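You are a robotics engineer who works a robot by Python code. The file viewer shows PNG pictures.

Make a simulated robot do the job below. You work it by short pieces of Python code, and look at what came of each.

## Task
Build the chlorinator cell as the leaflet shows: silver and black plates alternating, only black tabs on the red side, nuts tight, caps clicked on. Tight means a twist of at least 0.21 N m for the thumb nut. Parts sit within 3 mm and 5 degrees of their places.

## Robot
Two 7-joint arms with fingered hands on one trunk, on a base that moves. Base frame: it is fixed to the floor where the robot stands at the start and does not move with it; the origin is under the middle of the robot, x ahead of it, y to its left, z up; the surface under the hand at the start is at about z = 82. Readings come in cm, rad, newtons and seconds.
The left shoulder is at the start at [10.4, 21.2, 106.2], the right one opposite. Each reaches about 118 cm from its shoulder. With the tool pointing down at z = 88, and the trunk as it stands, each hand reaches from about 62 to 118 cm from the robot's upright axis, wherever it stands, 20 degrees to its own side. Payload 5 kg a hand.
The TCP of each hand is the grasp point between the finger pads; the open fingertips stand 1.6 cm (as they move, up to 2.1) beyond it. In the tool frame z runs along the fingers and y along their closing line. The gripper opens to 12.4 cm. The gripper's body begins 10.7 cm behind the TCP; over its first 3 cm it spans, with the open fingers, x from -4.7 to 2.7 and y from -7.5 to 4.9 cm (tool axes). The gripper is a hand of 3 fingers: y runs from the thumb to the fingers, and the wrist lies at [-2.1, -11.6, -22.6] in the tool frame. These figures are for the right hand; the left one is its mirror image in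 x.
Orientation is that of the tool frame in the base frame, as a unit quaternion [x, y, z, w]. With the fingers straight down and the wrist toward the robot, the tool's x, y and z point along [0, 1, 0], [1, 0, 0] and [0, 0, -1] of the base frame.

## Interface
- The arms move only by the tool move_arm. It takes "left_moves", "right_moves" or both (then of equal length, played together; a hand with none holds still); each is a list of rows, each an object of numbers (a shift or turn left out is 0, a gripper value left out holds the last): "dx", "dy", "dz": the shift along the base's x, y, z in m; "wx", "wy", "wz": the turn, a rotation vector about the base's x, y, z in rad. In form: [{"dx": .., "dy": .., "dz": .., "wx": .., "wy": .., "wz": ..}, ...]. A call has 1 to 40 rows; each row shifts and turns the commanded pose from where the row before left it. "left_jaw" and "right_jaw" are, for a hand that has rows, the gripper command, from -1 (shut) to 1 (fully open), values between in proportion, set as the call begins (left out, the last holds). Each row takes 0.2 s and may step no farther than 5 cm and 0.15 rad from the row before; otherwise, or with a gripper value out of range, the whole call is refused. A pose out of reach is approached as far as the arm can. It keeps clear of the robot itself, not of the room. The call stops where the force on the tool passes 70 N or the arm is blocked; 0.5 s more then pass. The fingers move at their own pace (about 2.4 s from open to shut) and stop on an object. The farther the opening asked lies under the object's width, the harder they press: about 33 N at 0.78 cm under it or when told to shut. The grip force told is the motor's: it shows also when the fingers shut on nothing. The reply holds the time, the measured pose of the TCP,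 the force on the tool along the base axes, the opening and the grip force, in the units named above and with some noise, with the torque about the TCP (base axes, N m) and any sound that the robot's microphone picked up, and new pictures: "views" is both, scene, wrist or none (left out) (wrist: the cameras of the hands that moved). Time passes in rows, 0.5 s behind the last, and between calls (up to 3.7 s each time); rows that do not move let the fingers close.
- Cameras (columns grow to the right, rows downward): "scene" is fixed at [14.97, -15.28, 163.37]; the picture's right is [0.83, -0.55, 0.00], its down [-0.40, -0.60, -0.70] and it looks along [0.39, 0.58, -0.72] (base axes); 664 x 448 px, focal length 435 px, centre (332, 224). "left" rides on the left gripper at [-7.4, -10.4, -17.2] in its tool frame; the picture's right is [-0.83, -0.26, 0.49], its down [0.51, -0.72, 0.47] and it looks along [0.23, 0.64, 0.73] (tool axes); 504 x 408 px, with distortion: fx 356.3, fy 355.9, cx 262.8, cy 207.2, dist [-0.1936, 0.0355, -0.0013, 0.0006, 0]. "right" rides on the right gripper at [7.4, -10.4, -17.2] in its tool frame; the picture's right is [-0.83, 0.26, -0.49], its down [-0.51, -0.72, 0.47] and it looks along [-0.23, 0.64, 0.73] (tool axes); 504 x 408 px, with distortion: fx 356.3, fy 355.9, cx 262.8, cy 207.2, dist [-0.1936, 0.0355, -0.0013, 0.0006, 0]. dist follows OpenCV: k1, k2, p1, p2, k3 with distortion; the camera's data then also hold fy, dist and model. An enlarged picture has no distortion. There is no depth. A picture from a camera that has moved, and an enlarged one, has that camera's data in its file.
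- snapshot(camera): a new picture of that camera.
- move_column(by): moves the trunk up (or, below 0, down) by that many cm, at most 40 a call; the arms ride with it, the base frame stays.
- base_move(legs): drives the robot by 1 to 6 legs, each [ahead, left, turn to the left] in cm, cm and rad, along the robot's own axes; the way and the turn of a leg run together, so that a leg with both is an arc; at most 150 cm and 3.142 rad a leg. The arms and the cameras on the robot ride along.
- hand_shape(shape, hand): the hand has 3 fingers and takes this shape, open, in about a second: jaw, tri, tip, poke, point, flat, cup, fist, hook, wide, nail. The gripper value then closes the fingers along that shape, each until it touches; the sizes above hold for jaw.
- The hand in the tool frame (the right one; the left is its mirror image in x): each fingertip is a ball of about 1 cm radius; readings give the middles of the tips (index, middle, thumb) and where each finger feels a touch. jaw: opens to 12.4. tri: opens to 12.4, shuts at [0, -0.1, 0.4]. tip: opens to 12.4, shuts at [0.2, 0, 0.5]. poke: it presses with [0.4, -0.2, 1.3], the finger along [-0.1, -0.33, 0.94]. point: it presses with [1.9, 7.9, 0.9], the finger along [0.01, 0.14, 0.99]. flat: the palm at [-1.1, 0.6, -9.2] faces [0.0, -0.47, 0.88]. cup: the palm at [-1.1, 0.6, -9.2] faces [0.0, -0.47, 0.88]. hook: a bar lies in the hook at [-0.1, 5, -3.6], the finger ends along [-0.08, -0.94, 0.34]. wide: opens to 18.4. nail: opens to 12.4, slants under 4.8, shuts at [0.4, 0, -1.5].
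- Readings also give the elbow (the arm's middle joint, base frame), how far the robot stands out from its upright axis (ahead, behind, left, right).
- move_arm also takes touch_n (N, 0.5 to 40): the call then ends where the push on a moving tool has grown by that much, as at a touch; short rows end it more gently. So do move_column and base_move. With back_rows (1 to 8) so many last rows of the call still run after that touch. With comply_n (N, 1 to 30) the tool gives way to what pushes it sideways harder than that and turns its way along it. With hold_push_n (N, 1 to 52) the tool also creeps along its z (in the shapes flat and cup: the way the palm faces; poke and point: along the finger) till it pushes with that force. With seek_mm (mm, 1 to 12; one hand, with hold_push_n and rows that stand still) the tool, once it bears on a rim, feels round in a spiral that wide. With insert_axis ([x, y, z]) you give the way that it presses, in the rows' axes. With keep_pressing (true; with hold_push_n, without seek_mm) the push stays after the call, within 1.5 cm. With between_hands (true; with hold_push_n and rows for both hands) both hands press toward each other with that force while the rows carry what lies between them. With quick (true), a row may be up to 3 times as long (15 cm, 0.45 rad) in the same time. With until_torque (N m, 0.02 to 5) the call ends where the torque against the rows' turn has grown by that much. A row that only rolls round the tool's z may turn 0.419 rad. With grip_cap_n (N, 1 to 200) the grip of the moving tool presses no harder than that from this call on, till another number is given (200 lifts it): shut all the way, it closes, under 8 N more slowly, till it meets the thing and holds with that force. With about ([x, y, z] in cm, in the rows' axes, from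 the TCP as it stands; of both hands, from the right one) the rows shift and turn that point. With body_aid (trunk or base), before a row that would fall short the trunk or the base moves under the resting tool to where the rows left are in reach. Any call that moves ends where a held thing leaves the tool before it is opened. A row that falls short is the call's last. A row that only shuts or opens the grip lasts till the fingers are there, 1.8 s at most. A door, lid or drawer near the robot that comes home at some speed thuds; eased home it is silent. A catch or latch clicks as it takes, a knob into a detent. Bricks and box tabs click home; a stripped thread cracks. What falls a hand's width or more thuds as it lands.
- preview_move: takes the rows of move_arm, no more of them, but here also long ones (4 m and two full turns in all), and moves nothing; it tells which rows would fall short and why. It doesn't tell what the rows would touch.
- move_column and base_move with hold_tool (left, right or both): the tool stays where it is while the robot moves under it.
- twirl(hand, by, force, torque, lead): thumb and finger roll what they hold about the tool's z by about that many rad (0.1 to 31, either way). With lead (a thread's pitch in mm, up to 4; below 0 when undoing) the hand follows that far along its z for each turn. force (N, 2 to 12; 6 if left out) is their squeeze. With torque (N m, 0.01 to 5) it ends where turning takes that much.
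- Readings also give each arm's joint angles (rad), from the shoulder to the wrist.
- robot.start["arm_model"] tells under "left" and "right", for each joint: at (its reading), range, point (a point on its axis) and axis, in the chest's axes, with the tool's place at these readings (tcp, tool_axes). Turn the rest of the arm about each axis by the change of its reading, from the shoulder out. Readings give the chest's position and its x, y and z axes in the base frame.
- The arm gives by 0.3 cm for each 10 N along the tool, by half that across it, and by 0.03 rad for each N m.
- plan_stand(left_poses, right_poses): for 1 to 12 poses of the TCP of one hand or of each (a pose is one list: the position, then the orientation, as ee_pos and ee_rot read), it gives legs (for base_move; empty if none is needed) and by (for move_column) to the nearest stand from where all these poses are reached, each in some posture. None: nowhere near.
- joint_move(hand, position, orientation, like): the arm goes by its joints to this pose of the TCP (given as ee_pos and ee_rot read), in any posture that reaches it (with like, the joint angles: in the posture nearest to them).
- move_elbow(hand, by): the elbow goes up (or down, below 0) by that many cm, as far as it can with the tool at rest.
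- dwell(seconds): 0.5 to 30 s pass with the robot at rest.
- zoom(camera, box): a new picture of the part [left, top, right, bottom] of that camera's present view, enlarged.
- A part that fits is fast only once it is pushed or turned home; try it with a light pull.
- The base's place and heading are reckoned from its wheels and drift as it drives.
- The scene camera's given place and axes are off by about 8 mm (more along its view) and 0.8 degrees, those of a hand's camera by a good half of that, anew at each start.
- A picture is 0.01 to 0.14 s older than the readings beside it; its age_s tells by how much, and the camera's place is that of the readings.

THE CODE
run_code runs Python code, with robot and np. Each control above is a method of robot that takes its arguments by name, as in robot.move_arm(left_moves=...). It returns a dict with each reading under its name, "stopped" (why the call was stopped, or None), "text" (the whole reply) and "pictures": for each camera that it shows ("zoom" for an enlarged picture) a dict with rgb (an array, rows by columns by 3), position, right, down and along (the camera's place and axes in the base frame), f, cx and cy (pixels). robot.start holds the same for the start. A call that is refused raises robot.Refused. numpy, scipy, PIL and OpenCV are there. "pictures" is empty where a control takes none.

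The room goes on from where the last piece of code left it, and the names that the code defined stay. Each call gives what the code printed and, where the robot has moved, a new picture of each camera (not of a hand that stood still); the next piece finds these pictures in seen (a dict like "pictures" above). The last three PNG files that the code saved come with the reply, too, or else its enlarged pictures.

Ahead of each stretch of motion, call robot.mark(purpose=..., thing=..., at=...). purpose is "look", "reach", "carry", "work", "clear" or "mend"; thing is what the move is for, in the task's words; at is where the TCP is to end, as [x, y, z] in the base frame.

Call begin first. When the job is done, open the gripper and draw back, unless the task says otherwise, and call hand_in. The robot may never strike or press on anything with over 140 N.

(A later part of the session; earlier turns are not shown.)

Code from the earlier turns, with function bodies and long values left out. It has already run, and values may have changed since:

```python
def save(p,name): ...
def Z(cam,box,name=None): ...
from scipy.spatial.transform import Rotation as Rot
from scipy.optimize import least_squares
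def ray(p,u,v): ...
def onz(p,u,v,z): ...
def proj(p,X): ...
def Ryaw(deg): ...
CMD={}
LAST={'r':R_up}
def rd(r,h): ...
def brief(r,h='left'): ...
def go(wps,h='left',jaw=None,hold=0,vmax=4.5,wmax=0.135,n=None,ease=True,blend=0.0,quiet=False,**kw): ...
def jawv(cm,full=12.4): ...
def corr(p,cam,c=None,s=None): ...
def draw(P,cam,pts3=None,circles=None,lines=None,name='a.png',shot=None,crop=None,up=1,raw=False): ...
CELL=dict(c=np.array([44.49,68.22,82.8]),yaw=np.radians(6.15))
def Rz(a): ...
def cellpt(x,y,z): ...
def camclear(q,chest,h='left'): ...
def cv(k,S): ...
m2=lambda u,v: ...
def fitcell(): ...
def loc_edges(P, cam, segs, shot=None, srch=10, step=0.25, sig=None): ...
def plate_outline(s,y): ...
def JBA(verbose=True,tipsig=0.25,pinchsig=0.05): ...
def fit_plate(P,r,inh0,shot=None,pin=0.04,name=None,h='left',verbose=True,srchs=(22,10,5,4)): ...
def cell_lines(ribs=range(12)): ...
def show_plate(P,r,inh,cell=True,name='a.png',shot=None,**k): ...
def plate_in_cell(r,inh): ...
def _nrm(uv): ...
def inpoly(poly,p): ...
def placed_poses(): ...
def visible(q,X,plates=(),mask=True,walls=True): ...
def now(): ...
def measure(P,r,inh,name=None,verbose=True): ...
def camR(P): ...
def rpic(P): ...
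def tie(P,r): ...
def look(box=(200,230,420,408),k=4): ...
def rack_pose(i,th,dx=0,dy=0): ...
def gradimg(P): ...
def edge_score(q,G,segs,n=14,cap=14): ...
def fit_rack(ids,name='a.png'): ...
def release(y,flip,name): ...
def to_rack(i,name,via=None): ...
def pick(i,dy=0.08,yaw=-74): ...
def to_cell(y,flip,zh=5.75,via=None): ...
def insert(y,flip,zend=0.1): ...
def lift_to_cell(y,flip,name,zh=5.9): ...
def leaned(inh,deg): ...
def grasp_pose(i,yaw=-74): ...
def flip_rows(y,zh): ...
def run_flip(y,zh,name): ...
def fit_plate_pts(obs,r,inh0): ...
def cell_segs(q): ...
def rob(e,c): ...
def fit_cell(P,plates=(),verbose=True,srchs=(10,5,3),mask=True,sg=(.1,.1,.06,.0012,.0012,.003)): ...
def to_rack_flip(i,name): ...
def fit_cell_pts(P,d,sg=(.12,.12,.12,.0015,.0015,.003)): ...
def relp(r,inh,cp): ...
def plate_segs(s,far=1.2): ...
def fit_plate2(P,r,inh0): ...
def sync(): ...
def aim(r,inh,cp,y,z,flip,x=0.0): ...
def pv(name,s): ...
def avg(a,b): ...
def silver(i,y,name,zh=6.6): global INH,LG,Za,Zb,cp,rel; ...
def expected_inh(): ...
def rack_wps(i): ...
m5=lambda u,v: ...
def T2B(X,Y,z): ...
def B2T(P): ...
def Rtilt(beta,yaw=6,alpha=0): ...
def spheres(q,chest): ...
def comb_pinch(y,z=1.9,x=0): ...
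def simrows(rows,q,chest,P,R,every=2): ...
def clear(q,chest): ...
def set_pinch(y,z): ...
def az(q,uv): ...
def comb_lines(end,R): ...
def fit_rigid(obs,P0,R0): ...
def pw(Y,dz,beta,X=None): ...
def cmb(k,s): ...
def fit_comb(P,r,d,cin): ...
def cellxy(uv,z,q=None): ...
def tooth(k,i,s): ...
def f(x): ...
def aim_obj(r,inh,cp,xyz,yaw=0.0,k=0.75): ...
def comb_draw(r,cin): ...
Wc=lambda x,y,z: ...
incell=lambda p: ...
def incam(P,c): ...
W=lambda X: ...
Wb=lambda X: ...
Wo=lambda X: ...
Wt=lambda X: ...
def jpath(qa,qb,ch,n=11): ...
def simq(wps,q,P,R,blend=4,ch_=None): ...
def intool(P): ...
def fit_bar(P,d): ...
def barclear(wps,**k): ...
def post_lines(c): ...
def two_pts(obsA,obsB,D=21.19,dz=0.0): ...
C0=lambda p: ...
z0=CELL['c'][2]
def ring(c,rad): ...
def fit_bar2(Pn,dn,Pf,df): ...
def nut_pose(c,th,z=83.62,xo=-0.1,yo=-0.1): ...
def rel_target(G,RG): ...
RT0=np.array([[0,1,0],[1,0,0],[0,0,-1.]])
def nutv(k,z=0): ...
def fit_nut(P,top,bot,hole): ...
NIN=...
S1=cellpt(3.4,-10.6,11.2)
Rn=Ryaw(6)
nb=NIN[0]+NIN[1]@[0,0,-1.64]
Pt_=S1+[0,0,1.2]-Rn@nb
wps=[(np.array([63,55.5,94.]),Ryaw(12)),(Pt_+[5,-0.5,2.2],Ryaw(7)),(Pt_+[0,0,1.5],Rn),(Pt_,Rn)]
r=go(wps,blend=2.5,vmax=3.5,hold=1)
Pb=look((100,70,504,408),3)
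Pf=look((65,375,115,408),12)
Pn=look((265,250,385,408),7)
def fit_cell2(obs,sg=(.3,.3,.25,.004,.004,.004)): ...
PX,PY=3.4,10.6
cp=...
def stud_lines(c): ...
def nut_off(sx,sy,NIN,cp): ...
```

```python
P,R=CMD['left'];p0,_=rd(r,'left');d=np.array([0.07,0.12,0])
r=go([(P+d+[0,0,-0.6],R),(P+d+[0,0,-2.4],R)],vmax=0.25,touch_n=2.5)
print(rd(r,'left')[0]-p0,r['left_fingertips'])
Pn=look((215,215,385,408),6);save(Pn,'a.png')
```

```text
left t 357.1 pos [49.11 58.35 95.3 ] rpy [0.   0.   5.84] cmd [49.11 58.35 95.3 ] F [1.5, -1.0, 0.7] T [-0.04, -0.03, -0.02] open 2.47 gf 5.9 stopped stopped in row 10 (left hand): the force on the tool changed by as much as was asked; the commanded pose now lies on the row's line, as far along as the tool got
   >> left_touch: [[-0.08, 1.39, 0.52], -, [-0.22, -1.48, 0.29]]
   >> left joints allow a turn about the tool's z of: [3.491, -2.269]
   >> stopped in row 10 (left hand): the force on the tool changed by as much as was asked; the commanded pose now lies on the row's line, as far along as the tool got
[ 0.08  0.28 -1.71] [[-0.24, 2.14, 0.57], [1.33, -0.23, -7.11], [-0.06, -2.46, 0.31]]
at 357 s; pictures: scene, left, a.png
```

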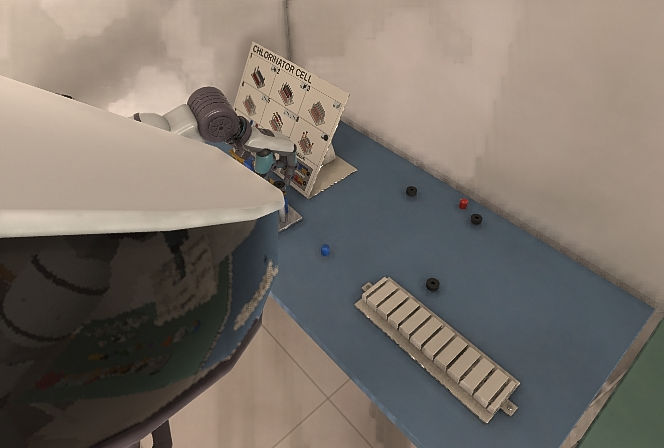

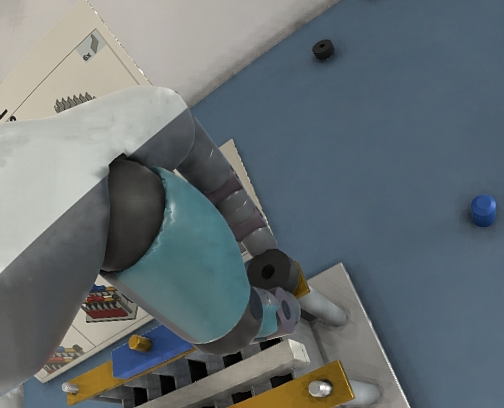

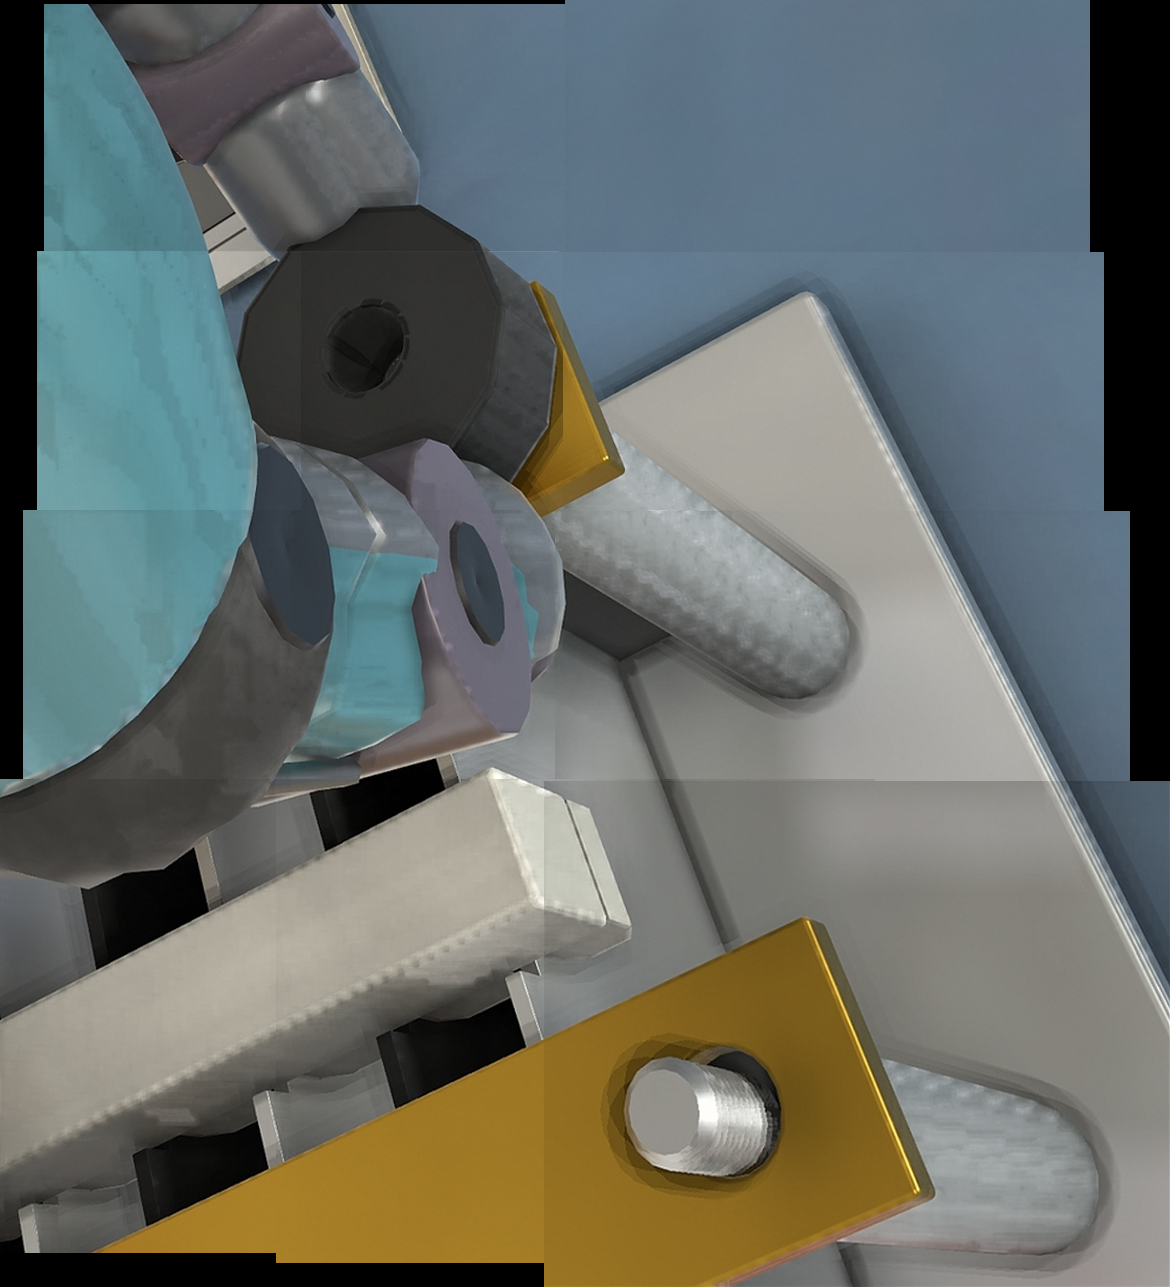

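```python
robot.mark(purpose="work",thing="thumb nut",at=list(CMD['left'][0]-[0,0,0.6]))
r=robot.twirl(hand='left',by=6.3,force=6,torque=0.15,lead=1.25);LAST['r']=r;brief(r);print(r['left_fingertips'])
Pn2=look((215,215,385,408),6);save(Pn2,'a.png')
```

```text
left t 379.6 pos [49.06 58.38 95.26] rpy [-0.09 -0.08  5.91] cmd [49.11 58.35 95.3 ] F [-0.1, 0.0, -0.4] T [-0.01, 0.02, 0.0] open 3.44 gf 0.0 stopped None
   >> fingers rolled: 6.283
   >> strokes: 11
[[-0.27, 2.56, 0.55], [1.35, -0.37, -6.19], [0.16, -2.94, 0.33]]
at 380 s; pictures: scene, left, a.png
```

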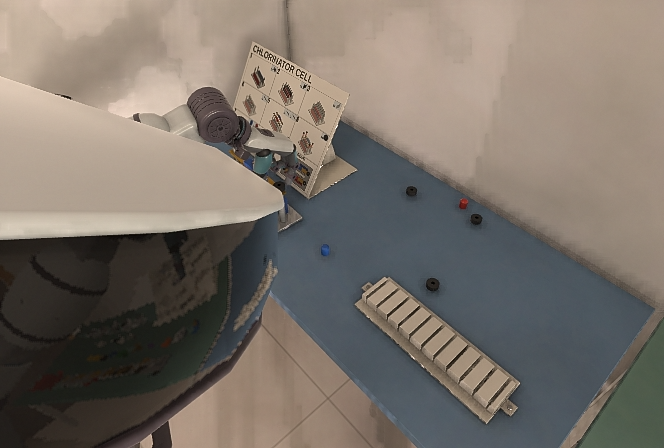

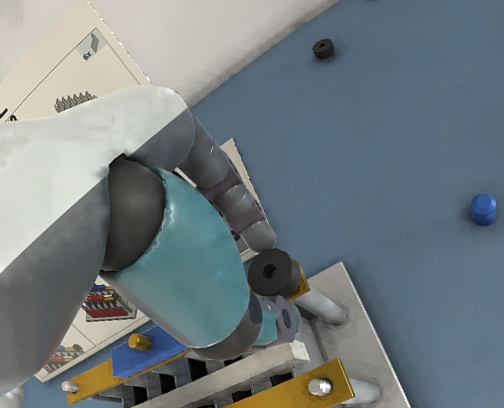

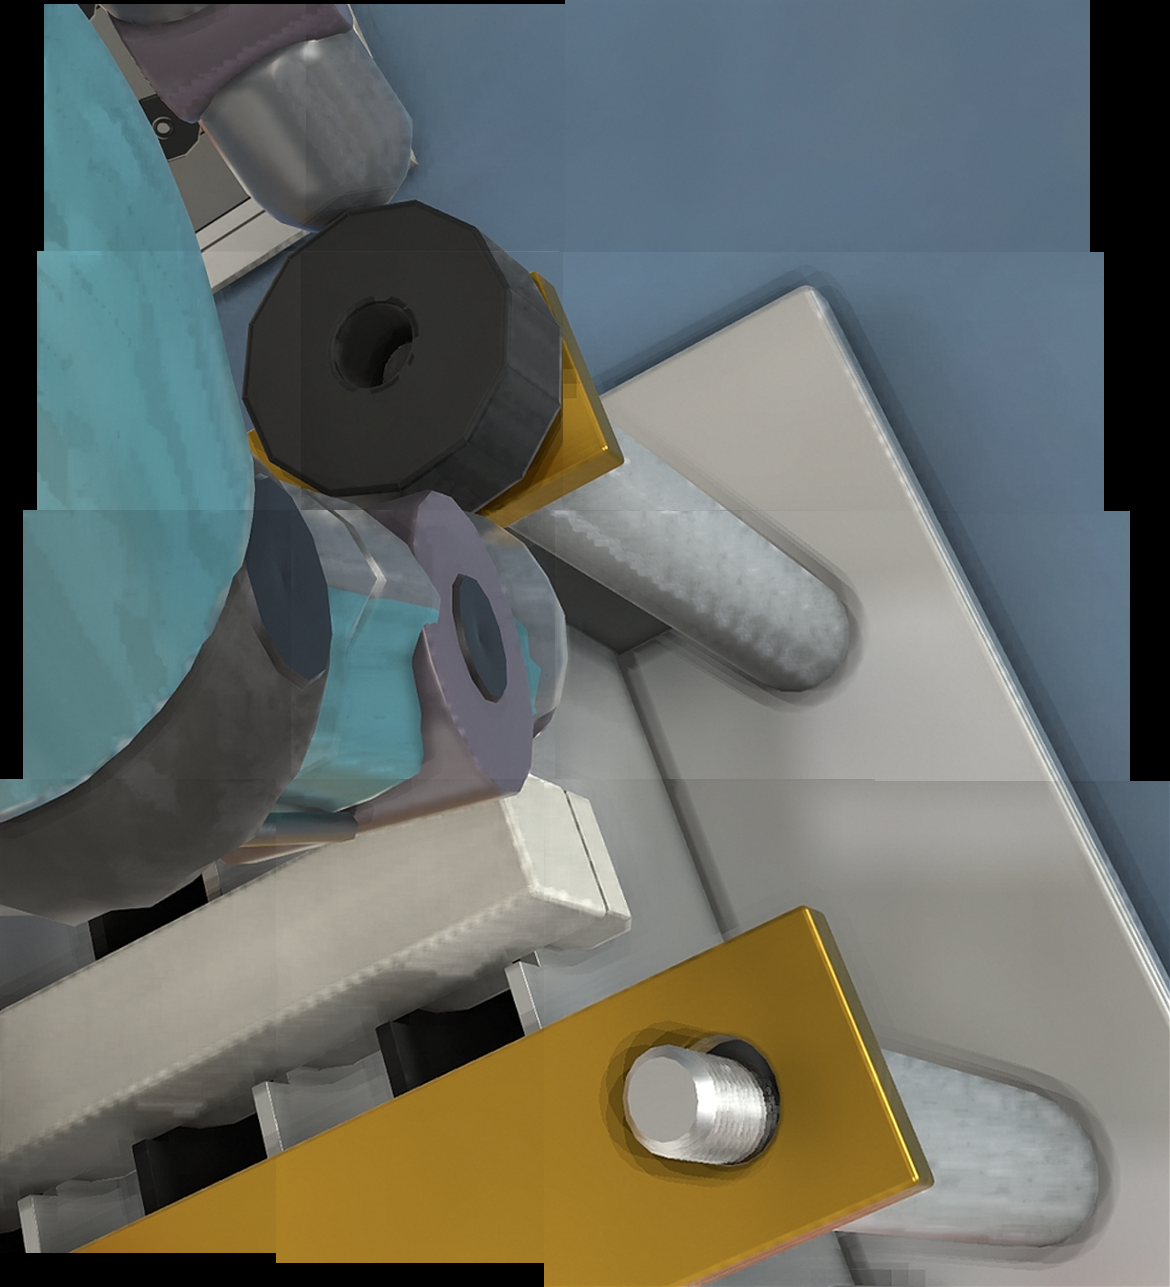

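```python
def nut_z(P,cp,sx,sy,uv):
    q=incam(P,cp);o,d=ray(q,*uv);A=np.array([sx*PX,sy*PY]);t=((A-o[:2])@d[:2])/(d[:2]@d[:2]);X=o+t*d;return X.round(2)
c1=fit_cell2([(Pn,[((-PX,-PY,11.2),(665,1112)),((PX,-PY,0),(797,642)),((-PX,-PY,0),(1037,1178))],3)])
c2=fit_cell2([(Pn2,[((-PX,-PY,11.2),(664,1100)),((PX,-PY,0),(798,634)),((-PX,-PY,0),(1037,1170))],3)])
print(nut_z(Pn,c1,1,-1,(365,347)),nut_z(Pn2,c2,1,-1,(375,343)))
for P_,c_,uv in((Pn,c1,(606,459)),(Pn2,c2,(605,449))): print(onz(incam(P_,c_),*uv,9.93))
```

```text
[ 0.5  0.1  0.  -0.4 -0.8  0.1]
cell shift [-0.145  0.141  0.062] [-3.172  3.489  0.206]
[ 0.5  0.1 -0.1 -0.3 -0.7  0.1]
cell shift [-0.112  0.089  0.085] [-4.757  2.509 -0.107]
[  3.4  -10.61  12.18] [  3.4  -10.6   11.97]
[  2.301 -11.788   9.93 ]
[  2.298 -11.772   9.93 ]
at 380 s; pictures: none, as the robot has not moved
```

```python
r=robot.twirl(hand='left',by=25,force=8,torque=0.32,lead=1.75);LAST['r']=r;brief(r);print(r['left_fingertips'],r['left_joint angles'])
Pn2=look((215,215,385,408),6);save(Pn2,'a.png')
```

```text
left t 441.1 pos [49.1  58.31 94.92] rpy [-0.09 -0.08  5.91] cmd [49.11 58.35 95.3 ] F [0.4, 0.8, 0.3] T [0.01, 0.02, -0.01] open 2.22 gf 0.1 stopped None
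   >> fingers rolled: 18.675
   >> strokes: 30
[[-1.34, 2.35, 0.56], [1.19, -0.41, -6.03], [1.25, -2.37, 0.4]] [-0.162, 0.932, 0.632, 2.107, 0.962, -1.225, 0.218]
at 441 s; pictures: scene, left, a.png
```

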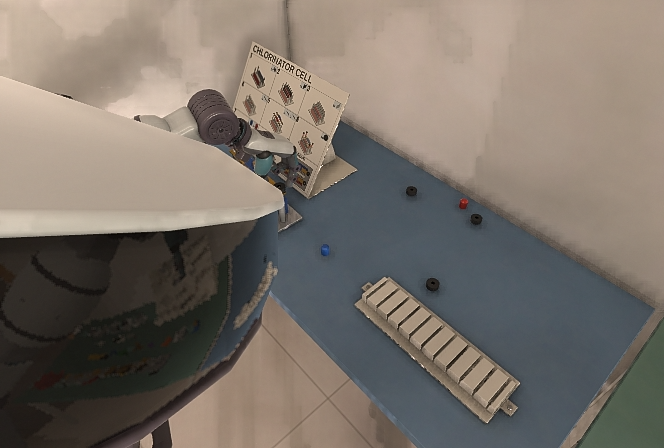

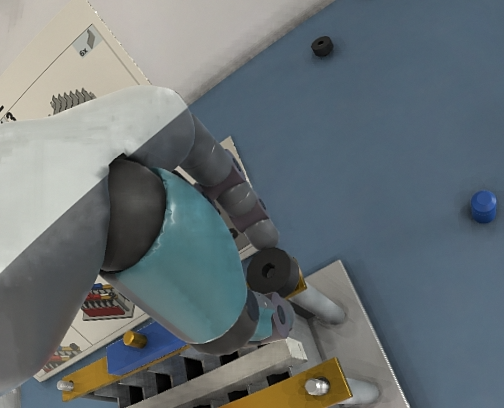

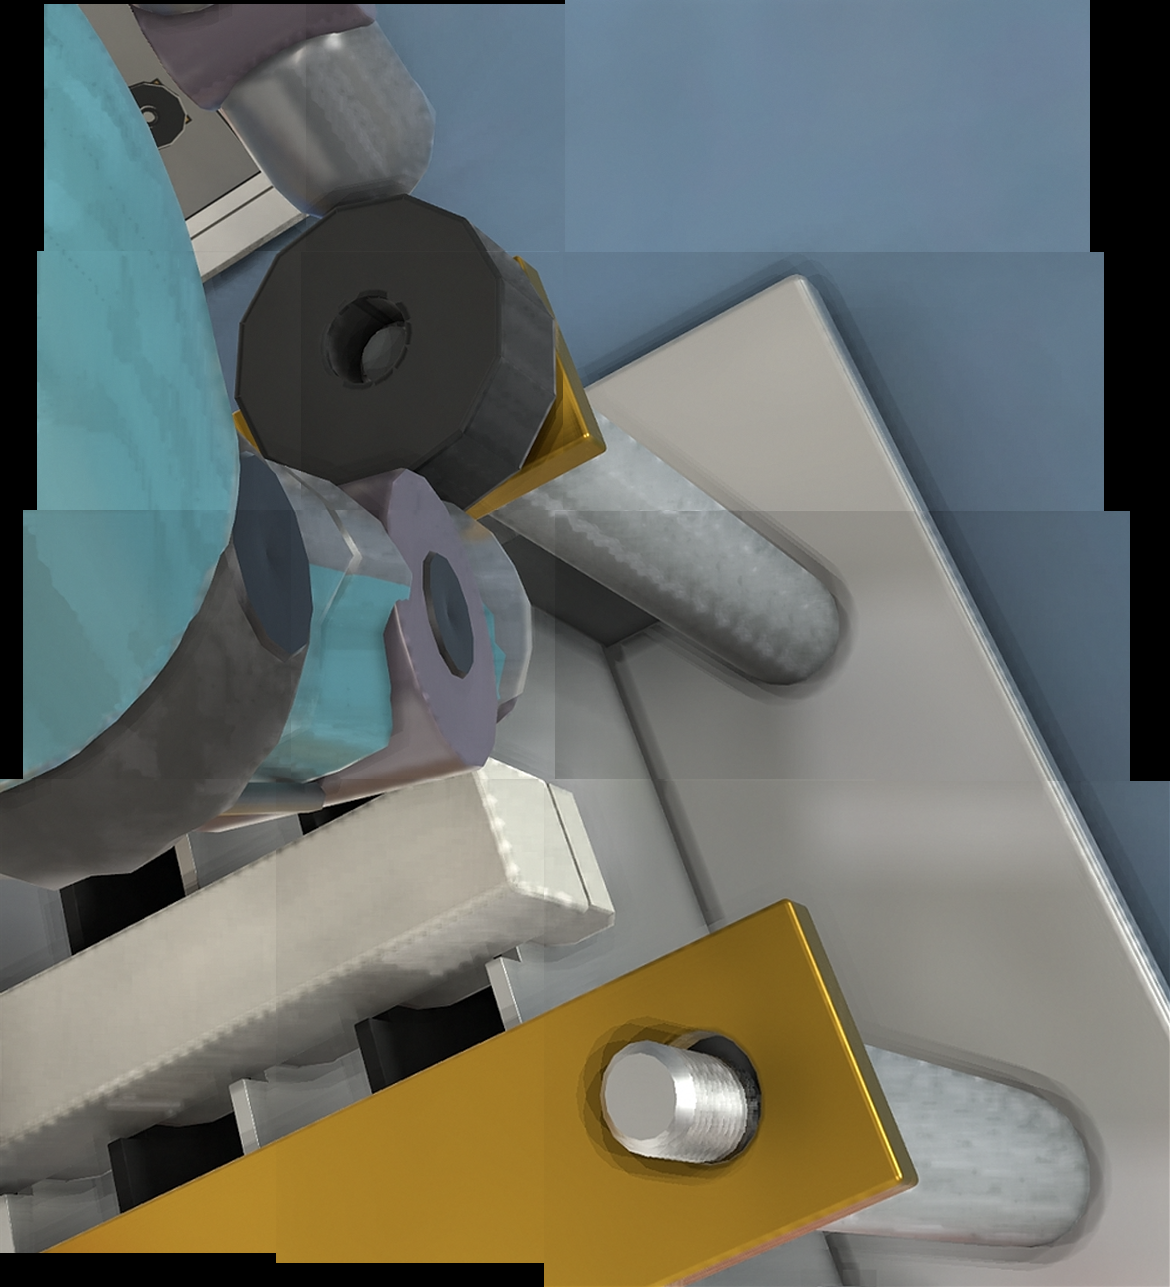

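```python
c2=fit_cell2([(Pn2,[((-PX,-PY,11.2),(643,1098)),((PX,-PY,0),(787,627)),((-PX,-PY,0),(1027,1169))],3)])
print(nut_z(Pn2,c2,1,-1,(368,338)),onz(incam(Pn2,c2),586,436,9.93))
print(r['text'])
Z('left',[252,255,284,287],'a.png');
```

```text
[ 0.5  0.  -0.1 -0.1 -0.7  0.1]
cell shift [-0.079  0.03   0.146] [-4.84   1.914 -0.13 ]
[  3.41 -10.62  11.7 ] [  2.322 -11.768   9.93 ]
t: 441.1
left_ee_pos: [49.1, 58.31, 94.92]
left_ee_rot: [0.67, 0.743, 0.0, 0.001]
left_contact_force: [0.4, 0.8, 0.3]
left_mean force: [-0.39, 0.47, 0.79]
left_torque: [0.01, 0.02, -0.01]
left_opening: 2.22
left_finger_force: 0.1
left_shape: tip
left_fingertips: [[-1.34, 2.35, 0.56], [1.19, -0.41, -6.03], [1.25, -2.37, 0.4]]
left_joint angles: [-0.162, 0.932, 0.632, 2.107, 0.962, -1.225, 0.218]
left_elbow: [-5.51, 61.18, 106.41]
right_ee_pos: [60.13, -26.15, 132.08]
right_ee_rot: [0.707, 0.707, 0.0, 0.0]
right_contact_force: [-0.6, 0.4, 0.5]
right_mean force: [0.02, -0.05, -0.1]
right_torque: [0.01, 0.05, -0.02]
right_opening: 12.37
right_finger_force: 0.0
right_shape: jaw
right_fingertips: [[0.93, 7.1, 0.41], [-1.63, 7.15, 0.46], [-0.03, -7.27, 0.21]]
right_joint angles: [2.168, 1.141, -1.286, 2.155, 1.396, -1.597, 0.988]
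right_elbow: [27.21, -63.2, 137.83]
trunk travel left (down, up): [-49.8, 6.5]
robot x, y, heading: [-0.19, 0.18, -0.001]
stands out: [69.7, 26.0, 70.0, 71.7]
chest position: [3.16, 0.01, 131.82]
chest axes: [[0.941, 0.0, -0.3385], [0.0, 1.0, 0.0001], [0.3385, -0.0001, 0.941]]
fingers rolled: 18.675
strokes: 30
at 441 s; pictures: a.png
```

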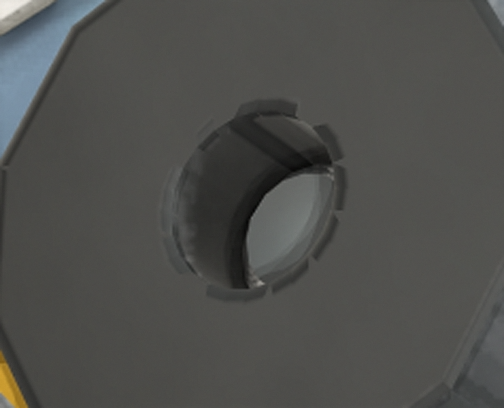

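```python
r=robot.twirl(hand='left',by=18,force=8,torque=0.32,lead=1.0);LAST['r']=r;brief(r);print(r['left_fingertips'],r['left_joint angles'])
Pn2=look((215,215,385,408),6);save(Pn2,'a.png')
```

```text
left t 502.6 pos [49.09 58.33 94.95] rpy [-0.01 -0.16  6.  ] cmd [49.11 58.35 95.3 ] F [-0.7, -0.4, -0.1] T [-0.04, -0.03, 0.02] open 3.17 gf 0.2 stopped None
   >> fingers rolled: 17.785
   >> strokes: 30
[[-0.67, 2.63, 0.76], [1.22, -0.52, -6.17], [0.46, -2.73, 0.37]] [-0.162, 0.932, 0.634, 2.108, 0.96, -1.227, 0.222]
at 503 s; pictures: scene, a.png
```

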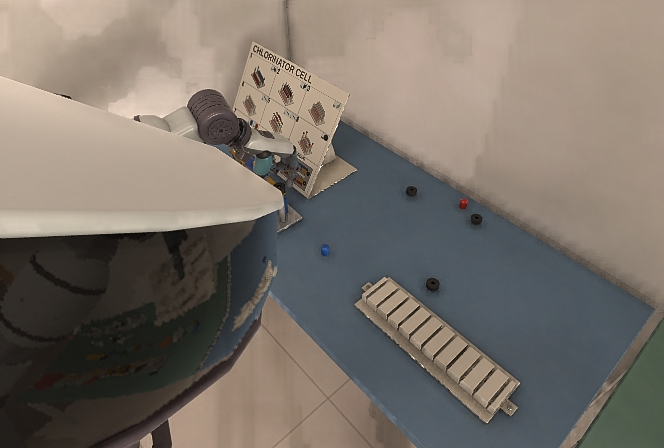

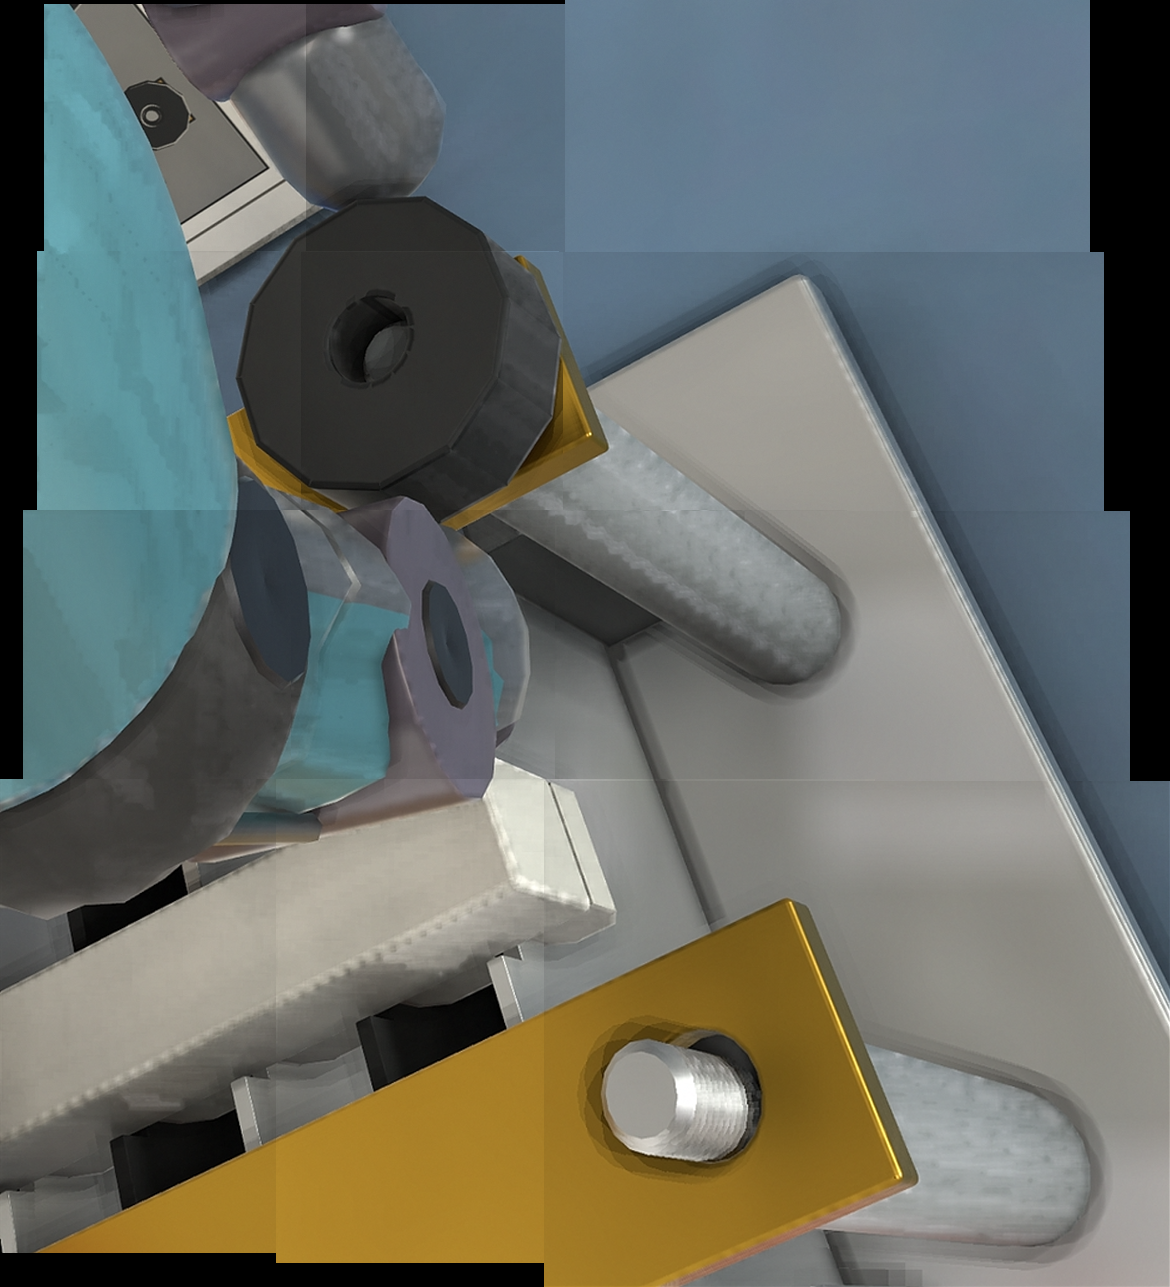

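```python
c2=fit_cell2([(Pn2,[((-PX,-PY,11.2),(644,1096)),((PX,-PY,0),(788,627)),((-PX,-PY,0),(1028,1168))],3)])
X=nut_z(Pn2,c2,1,-1,(371,338));print(X)
sync();pt,Rt=rd(r,'left');Nw=c2[0]+c2[1]@X;it=Rt.T@(Nw-pt);print('nut top in tool',it)
P,R=CMD['left'];dl=Rt@np.array([it[0]+0.1,it[1]+0.12,it[2]+0.0])
r=go([(P+dl,R)],jaw=jawv(3.6),n=2,hold=0,quiet=True)
r=go([(P+dl,R)],jaw=-1,n=1,hold=3,grip_cap_n=12)
print(r['left_fingertips'])
Pn2=look((215,215,385,408),6);save(Pn2,'a.png')
```

```text
[ 0.4  0.   0.1 -0.2 -0.8  0.1]
cell shift [-0.064  0.056  0.135] [-3.978  1.29   0.304]
[  3.41 -10.62  11.69]
nut top in tool [-0.235 -0.012  0.218]
left t 505.3 pos [49.31 58.17 94.64] rpy [-0.09 -0.24  6.08] cmd [49.213 58.207 94.733] F [0.2, -0.2, -0.1] T [-0.01, -0.02, 0.04] open 2.16 gf 11.8 stopped None
   >> left_touch: [[-0.23, 1.3, 0.5], -, [0.17, -1.58, 0.29]]
   >> left joints allow a turn about the tool's z of: [3.491, -2.269]
[[-0.17, 1.98, 0.54], [1.33, -0.39, -6.99], [0.0, -2.37, 0.31]]
at 505 s; pictures: scene, left, a.png
```

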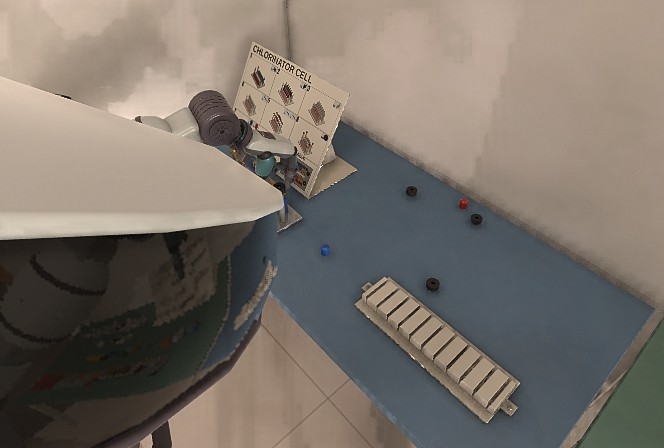

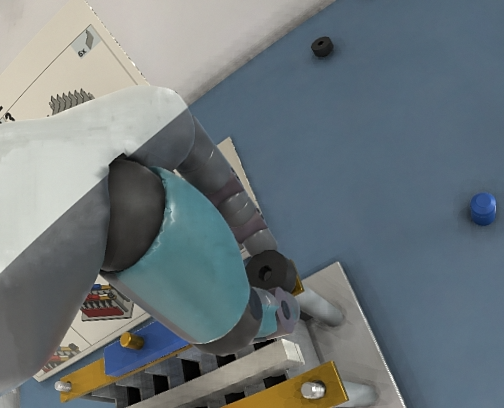

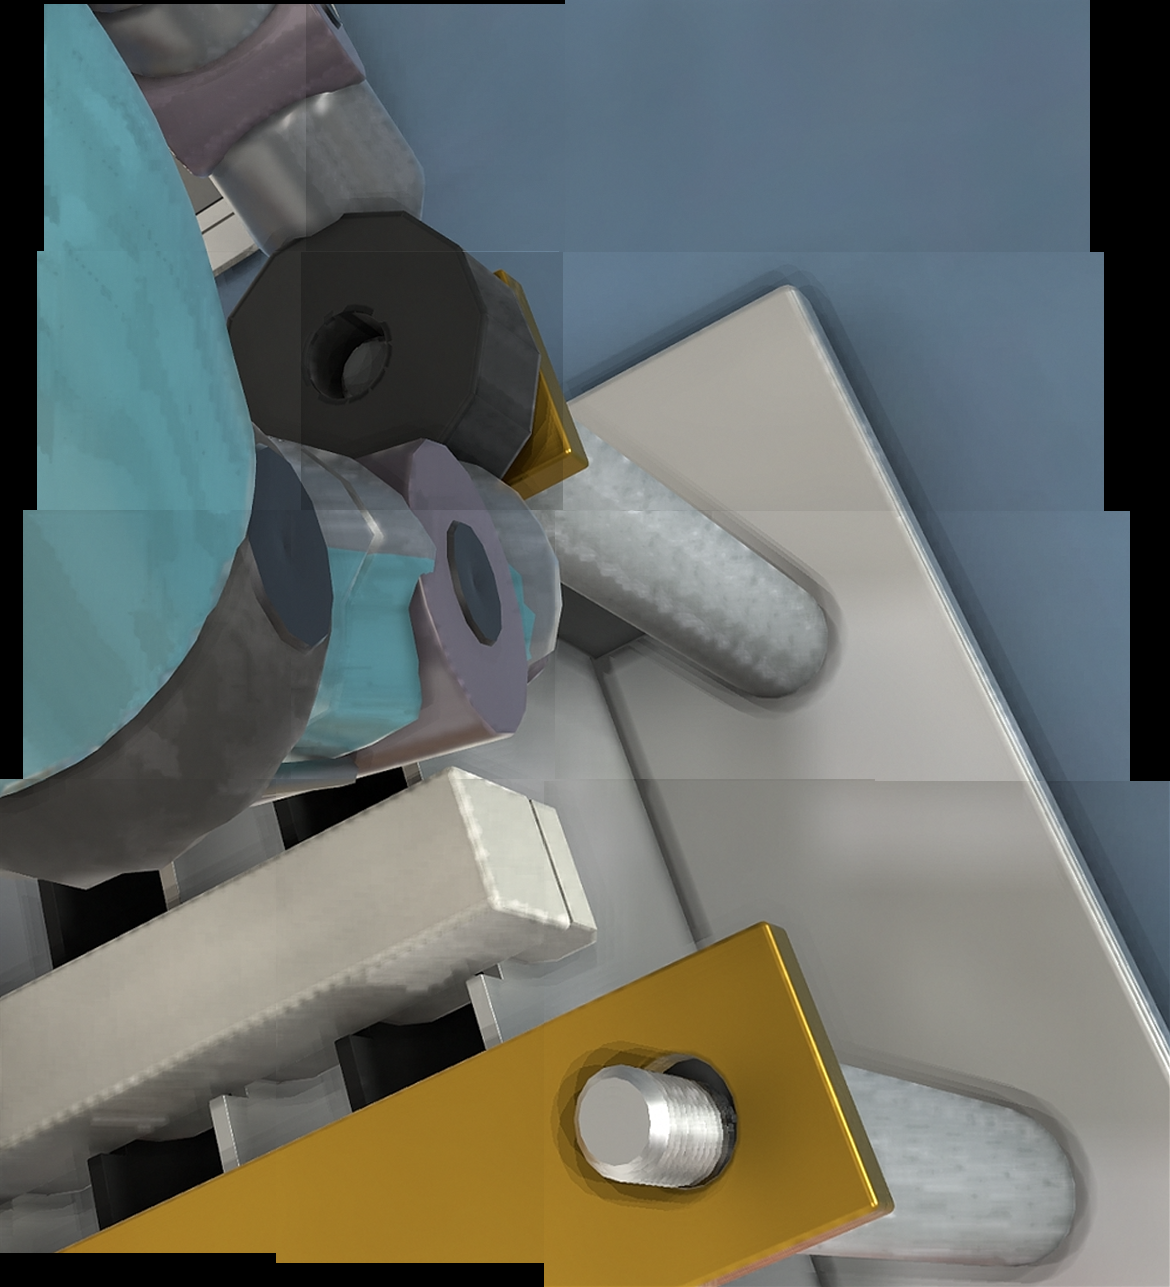

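```python
def wrist_turn(a,step=0.05,until=0.3,**kw):
    P,R=CMD['left'];n=int(round(abs(a)/step))
    r=robot.move_arm(left_moves=[dict(wz=float(a/n))]*n,until_torque=until,**kw);LAST['r']=r
    if r['stopped']: sync()
    else: CMD['left']=[P,Rz(a)@R]
    brief(r);print(r['left_fingertips']);return r
def torque_mean(n=4):
    T=[]
    for i in range(n):
        s=robot.snapshot(camera='left')
        if 'left_torque' in s: T.append(s['left_torque'])
    return np.mean(T,0).round(3) if T else None
r=wrist_turn(-0.45)
print(torque_mean())
Pn2=look((215,215,385,408),6);save(Pn2,'a.png')
```

```text
left t 507.5 pos [49.22 58.02 94.69] rpy [  0.24  -0.45 -19.63] cmd [49.213 58.207 94.733] F [-1.0, -4.8, 0.3] T [-0.04, -0.03, 0.24] open 2.27 gf 11.9 stopped None
   >> left_touch: [[-0.18, 1.38, 0.46], -, [-0.32, -1.59, 0.46]]
   >> left joints allow a turn about the tool's z of: [2.967, -1.745]
[[-0.24, 1.91, 0.5], [1.27, -0.35, -7.1], [-0.37, -2.44, 0.26]]
None
at 508 s; pictures: scene, left, a.png
```

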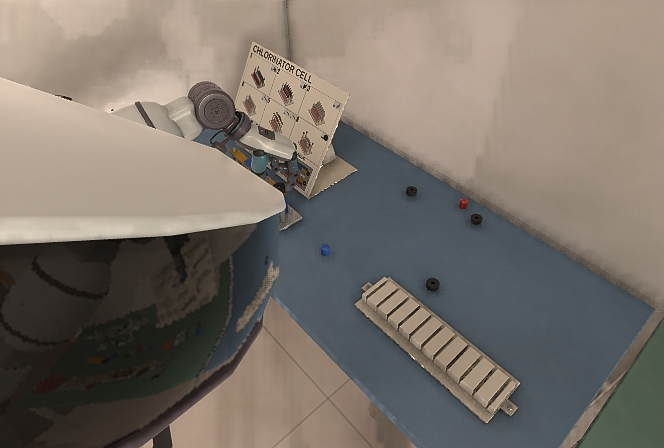

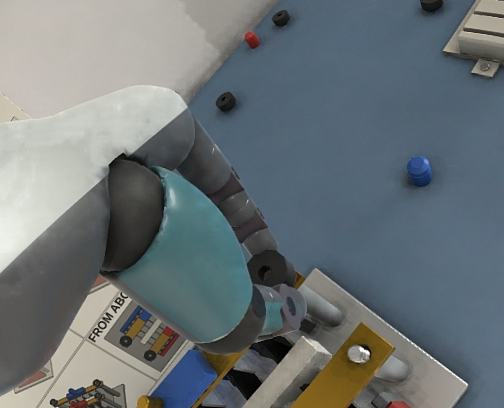

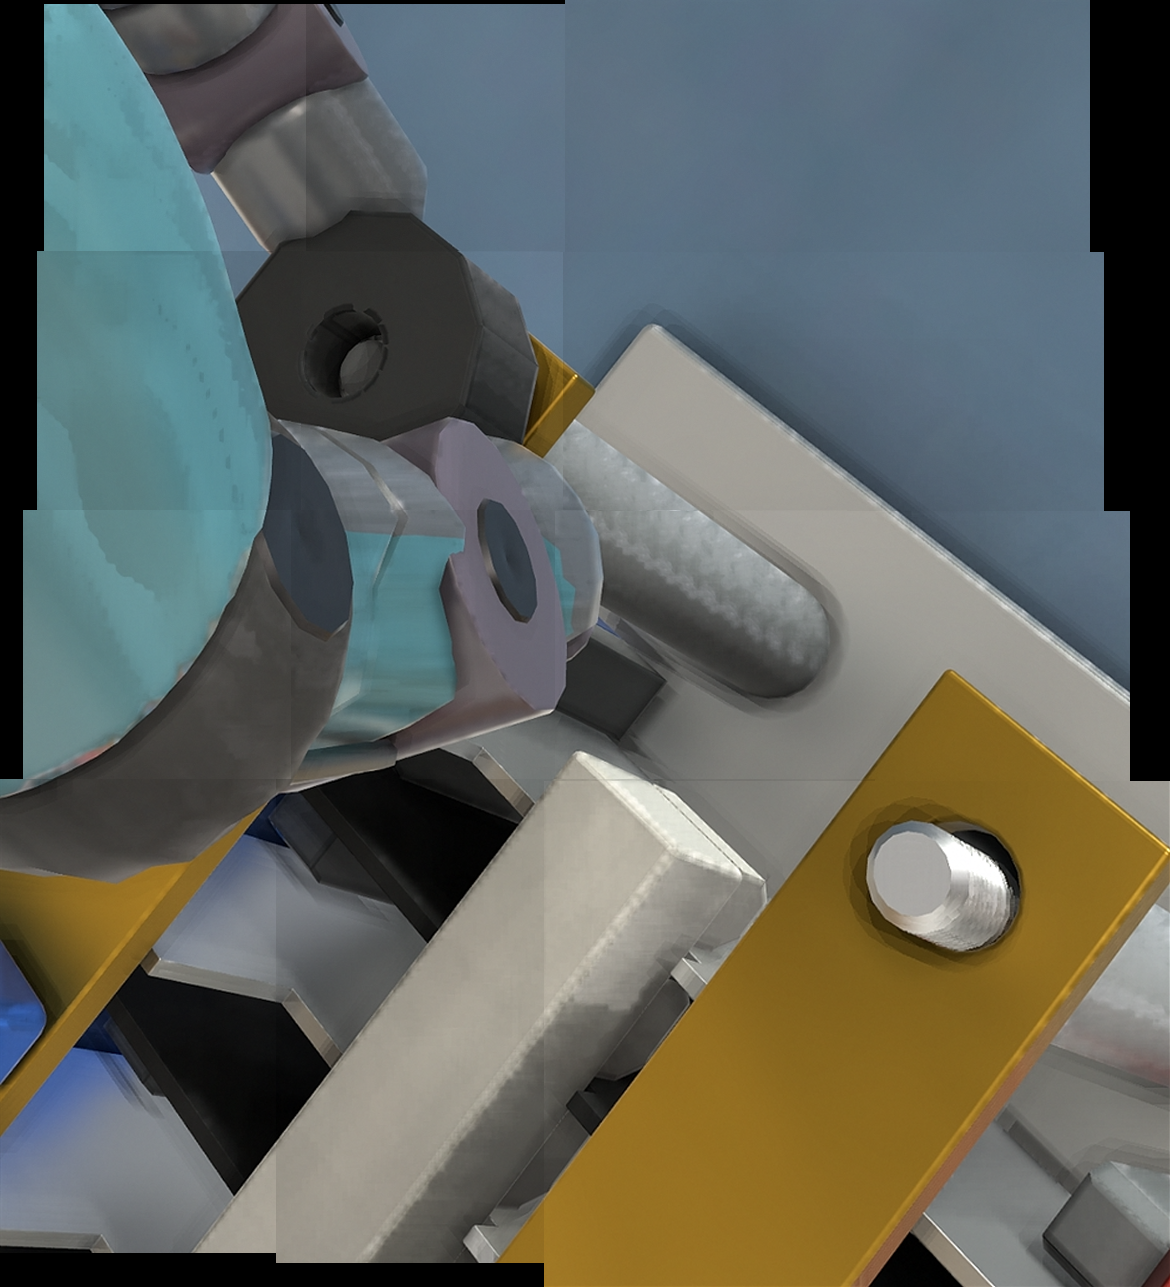

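```python
P,R=CMD['left']
r=go([(P,R)],jaw=-1,n=1,hold=1,grip_cap_n=17)
r=wrist_turn(-0.24,step=0.03,until=0.07)
def tq(n=3):
    T=[];F=[]
    for i in range(n):
        s=robot.dwell(seconds=0.5);T.append(s['left_torque']);F.append(s['left_contact_force']);LAST['r']=s
    print('T',np.mean(T,0).round(3),np.array(T)[:,2],'F',np.mean(F,0).round(1))
tq(2)
Pn2=look((215,215,385,408),6);save(Pn2,'a.png')
```

```text
left t 508.1 pos [49.21 58.   94.69] rpy [  0.18  -0.55 -19.63] cmd [49.213 58.207 94.733] F [-0.2, -5.2, -0.2] T [-0.04, -0.05, 0.21] open 2.23 gf 17.3 stopped None
   >> left_touch: [[-0.09, 1.32, 0.52], -, [-0.25, -1.58, 0.33]]
   >> left joints allow a turn about the tool's z of: [2.967, -1.745]
left t 511.8 pos [49.16 57.99 94.5 ] rpy [ -0.01  -0.26 -33.03] cmd [49.213 58.207 94.733] F [-0.6, -2.5, 0.4] T [0.0, -0.02, 0.22] open 2.04 gf 17.5 stopped None
   >> left_touch: [[-0.37, 1.2, 0.57], -, [0.21, -1.64, 0.32]]
   >> left joints allow a turn about the tool's z of: [2.793, -2.967]
[[-0.3, 1.9, 0.57], [1.27, -0.35, -7.1], [0.23, -2.35, 0.23]]
T [-0.015 -0.03   0.19 ] [0.22 0.16] F [-0.9 -2.6 -0.4]
at 513 s; pictures: scene, left, a.png
```

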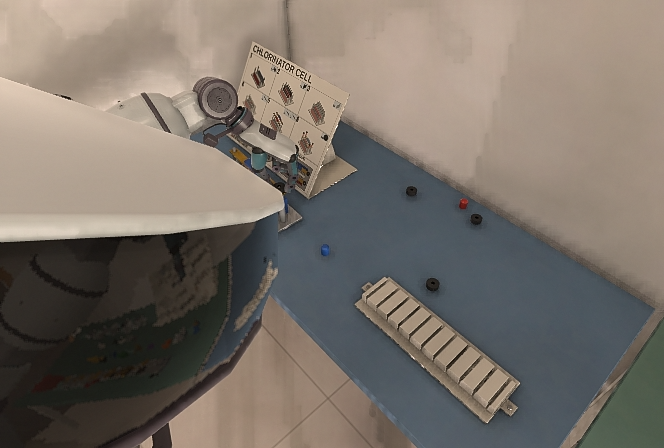

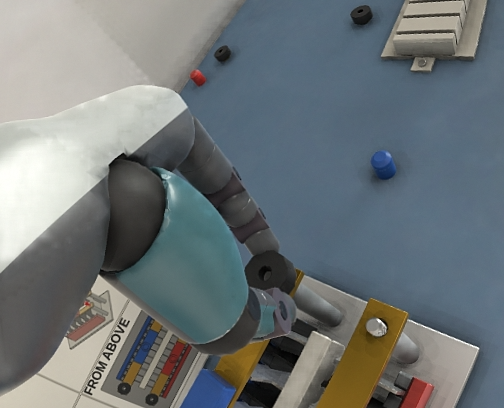

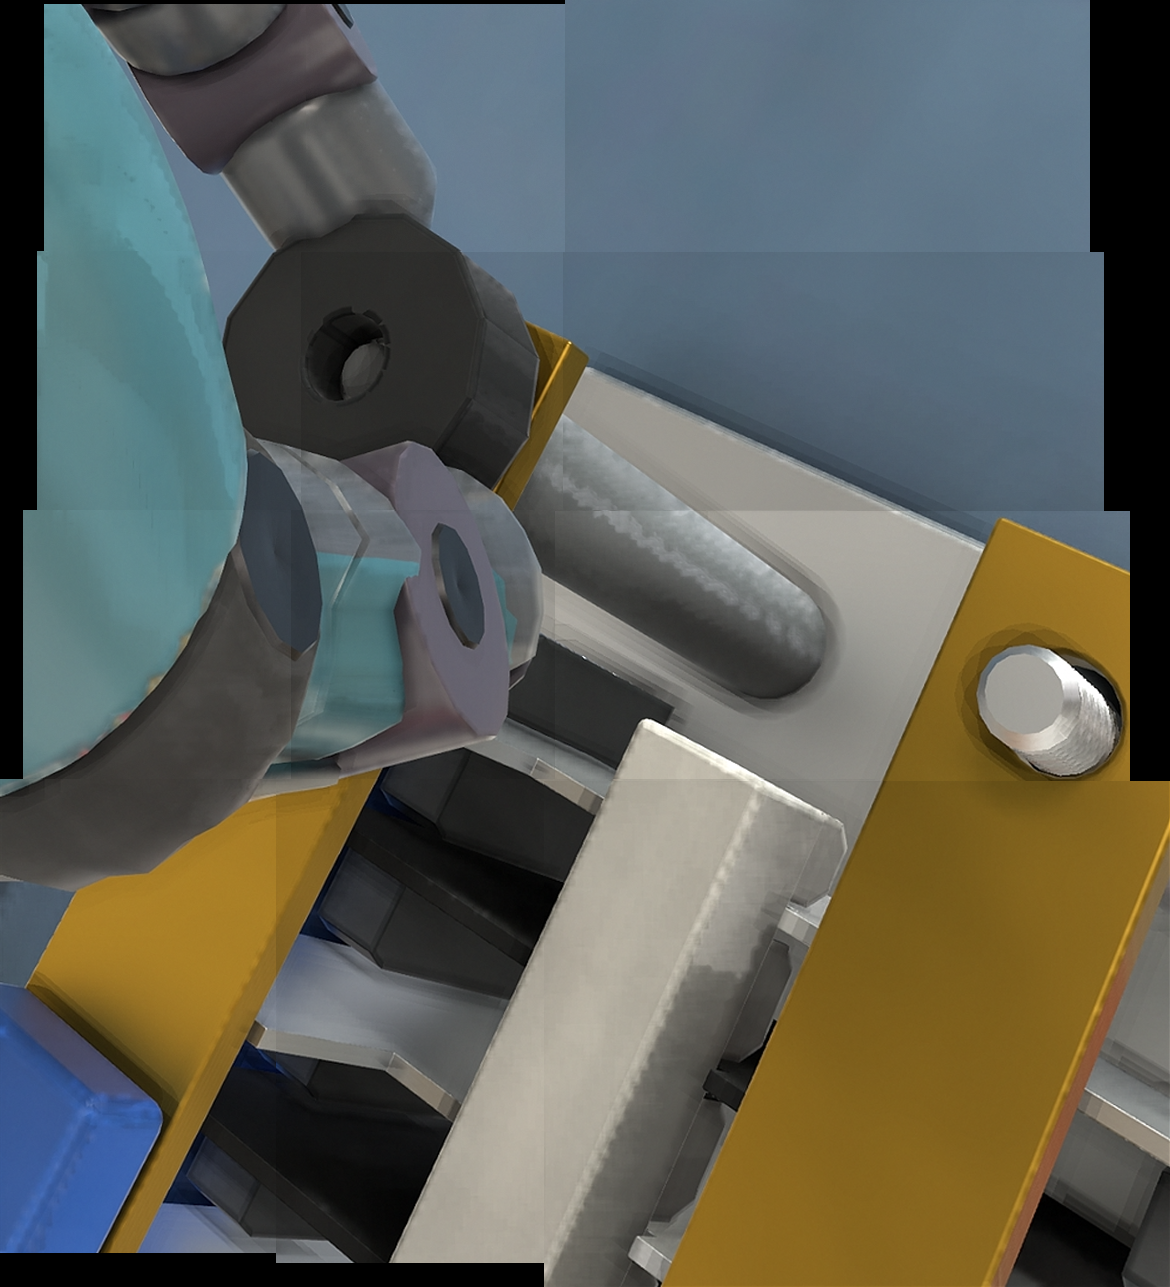

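```python
q=corr(Pn2,'left')
print('red stud',C0(onz(q,1024,690,z0+11.3)),'nut',C0(onz(q,347,354,z0+11.8)),'post foot',C0(onz(q,772,640,z0+0.1)))
a,b=C0(onz(q,1001,520,z0+10.03)),C0(onz(q,668,1285,z0+10.03));print('red bar edge',a,b,np.degrees(np.arctan2(-(b-a)[0],(b-a)[1])))
a,b=C0(onz(q,640,720,z0+8.37)),C0(onz(q,392,1260,z0+8.37));print('comb edge',a,b,np.degrees(np.arctan2(-(b-a)[0],(b-a)[1])))
Z('scene',[255,180,315,240],'a.png');
```

```text
red stud [ -3.5  -10.48  11.3 ] nut [  3.16 -10.51  11.8 ] post foot [  3.2  -10.52   0.1 ]
red bar edge [ -2.39 -11.78  10.03] [-2.41 -5.26 10.03] 0.17575337363989962
comb edge [ 0.56 -8.86  8.37] [ 0.51 -3.65  8.37] 0.5498466469277657
at 513 s; pictures: a.png
```

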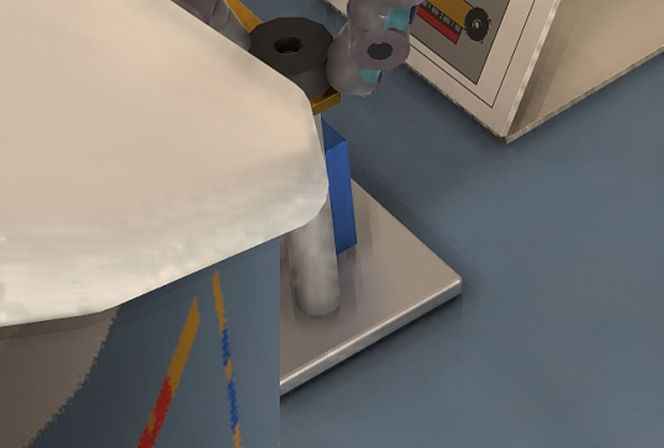

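```python
r=wrist_turn(-0.36,step=0.04,until=0.1)
tq(2)
Pn2=look((215,215,385,408),6);save(Pn2,'a.png')
```

```text
left t 514.7 pos [49.25 58.12 94.75] rpy [  0.23  -0.34 -44.46] cmd [49.25 58.12 94.75] F [0.1, 0.5, 0.9] T [0.01, 0.0, 0.24] open 1.89 gf 17.3 stopped stopped in row 6 (left hand): the torque grew by the amount asked; the commanded pose is now the measured one
   >> left_touch: [[-0.31, 1.25, 0.52], -, [-0.16, -1.58, 0.39]]
   >> left joints allow a turn about the tool's z of: [2.618, -3.316]
   >> stopped in row 6 (left hand): the torque grew by the amount asked; the commanded pose is now the measured one
[[-0.3, 1.98, 0.55], [1.27, -0.35, -7.1], [-0.21, -2.31, 0.45]]
T [0.015 0.    0.27 ] [0.25 0.29] F [ 0.2 -1.   0.5]
at 516 s; pictures: scene, left, a.png
```

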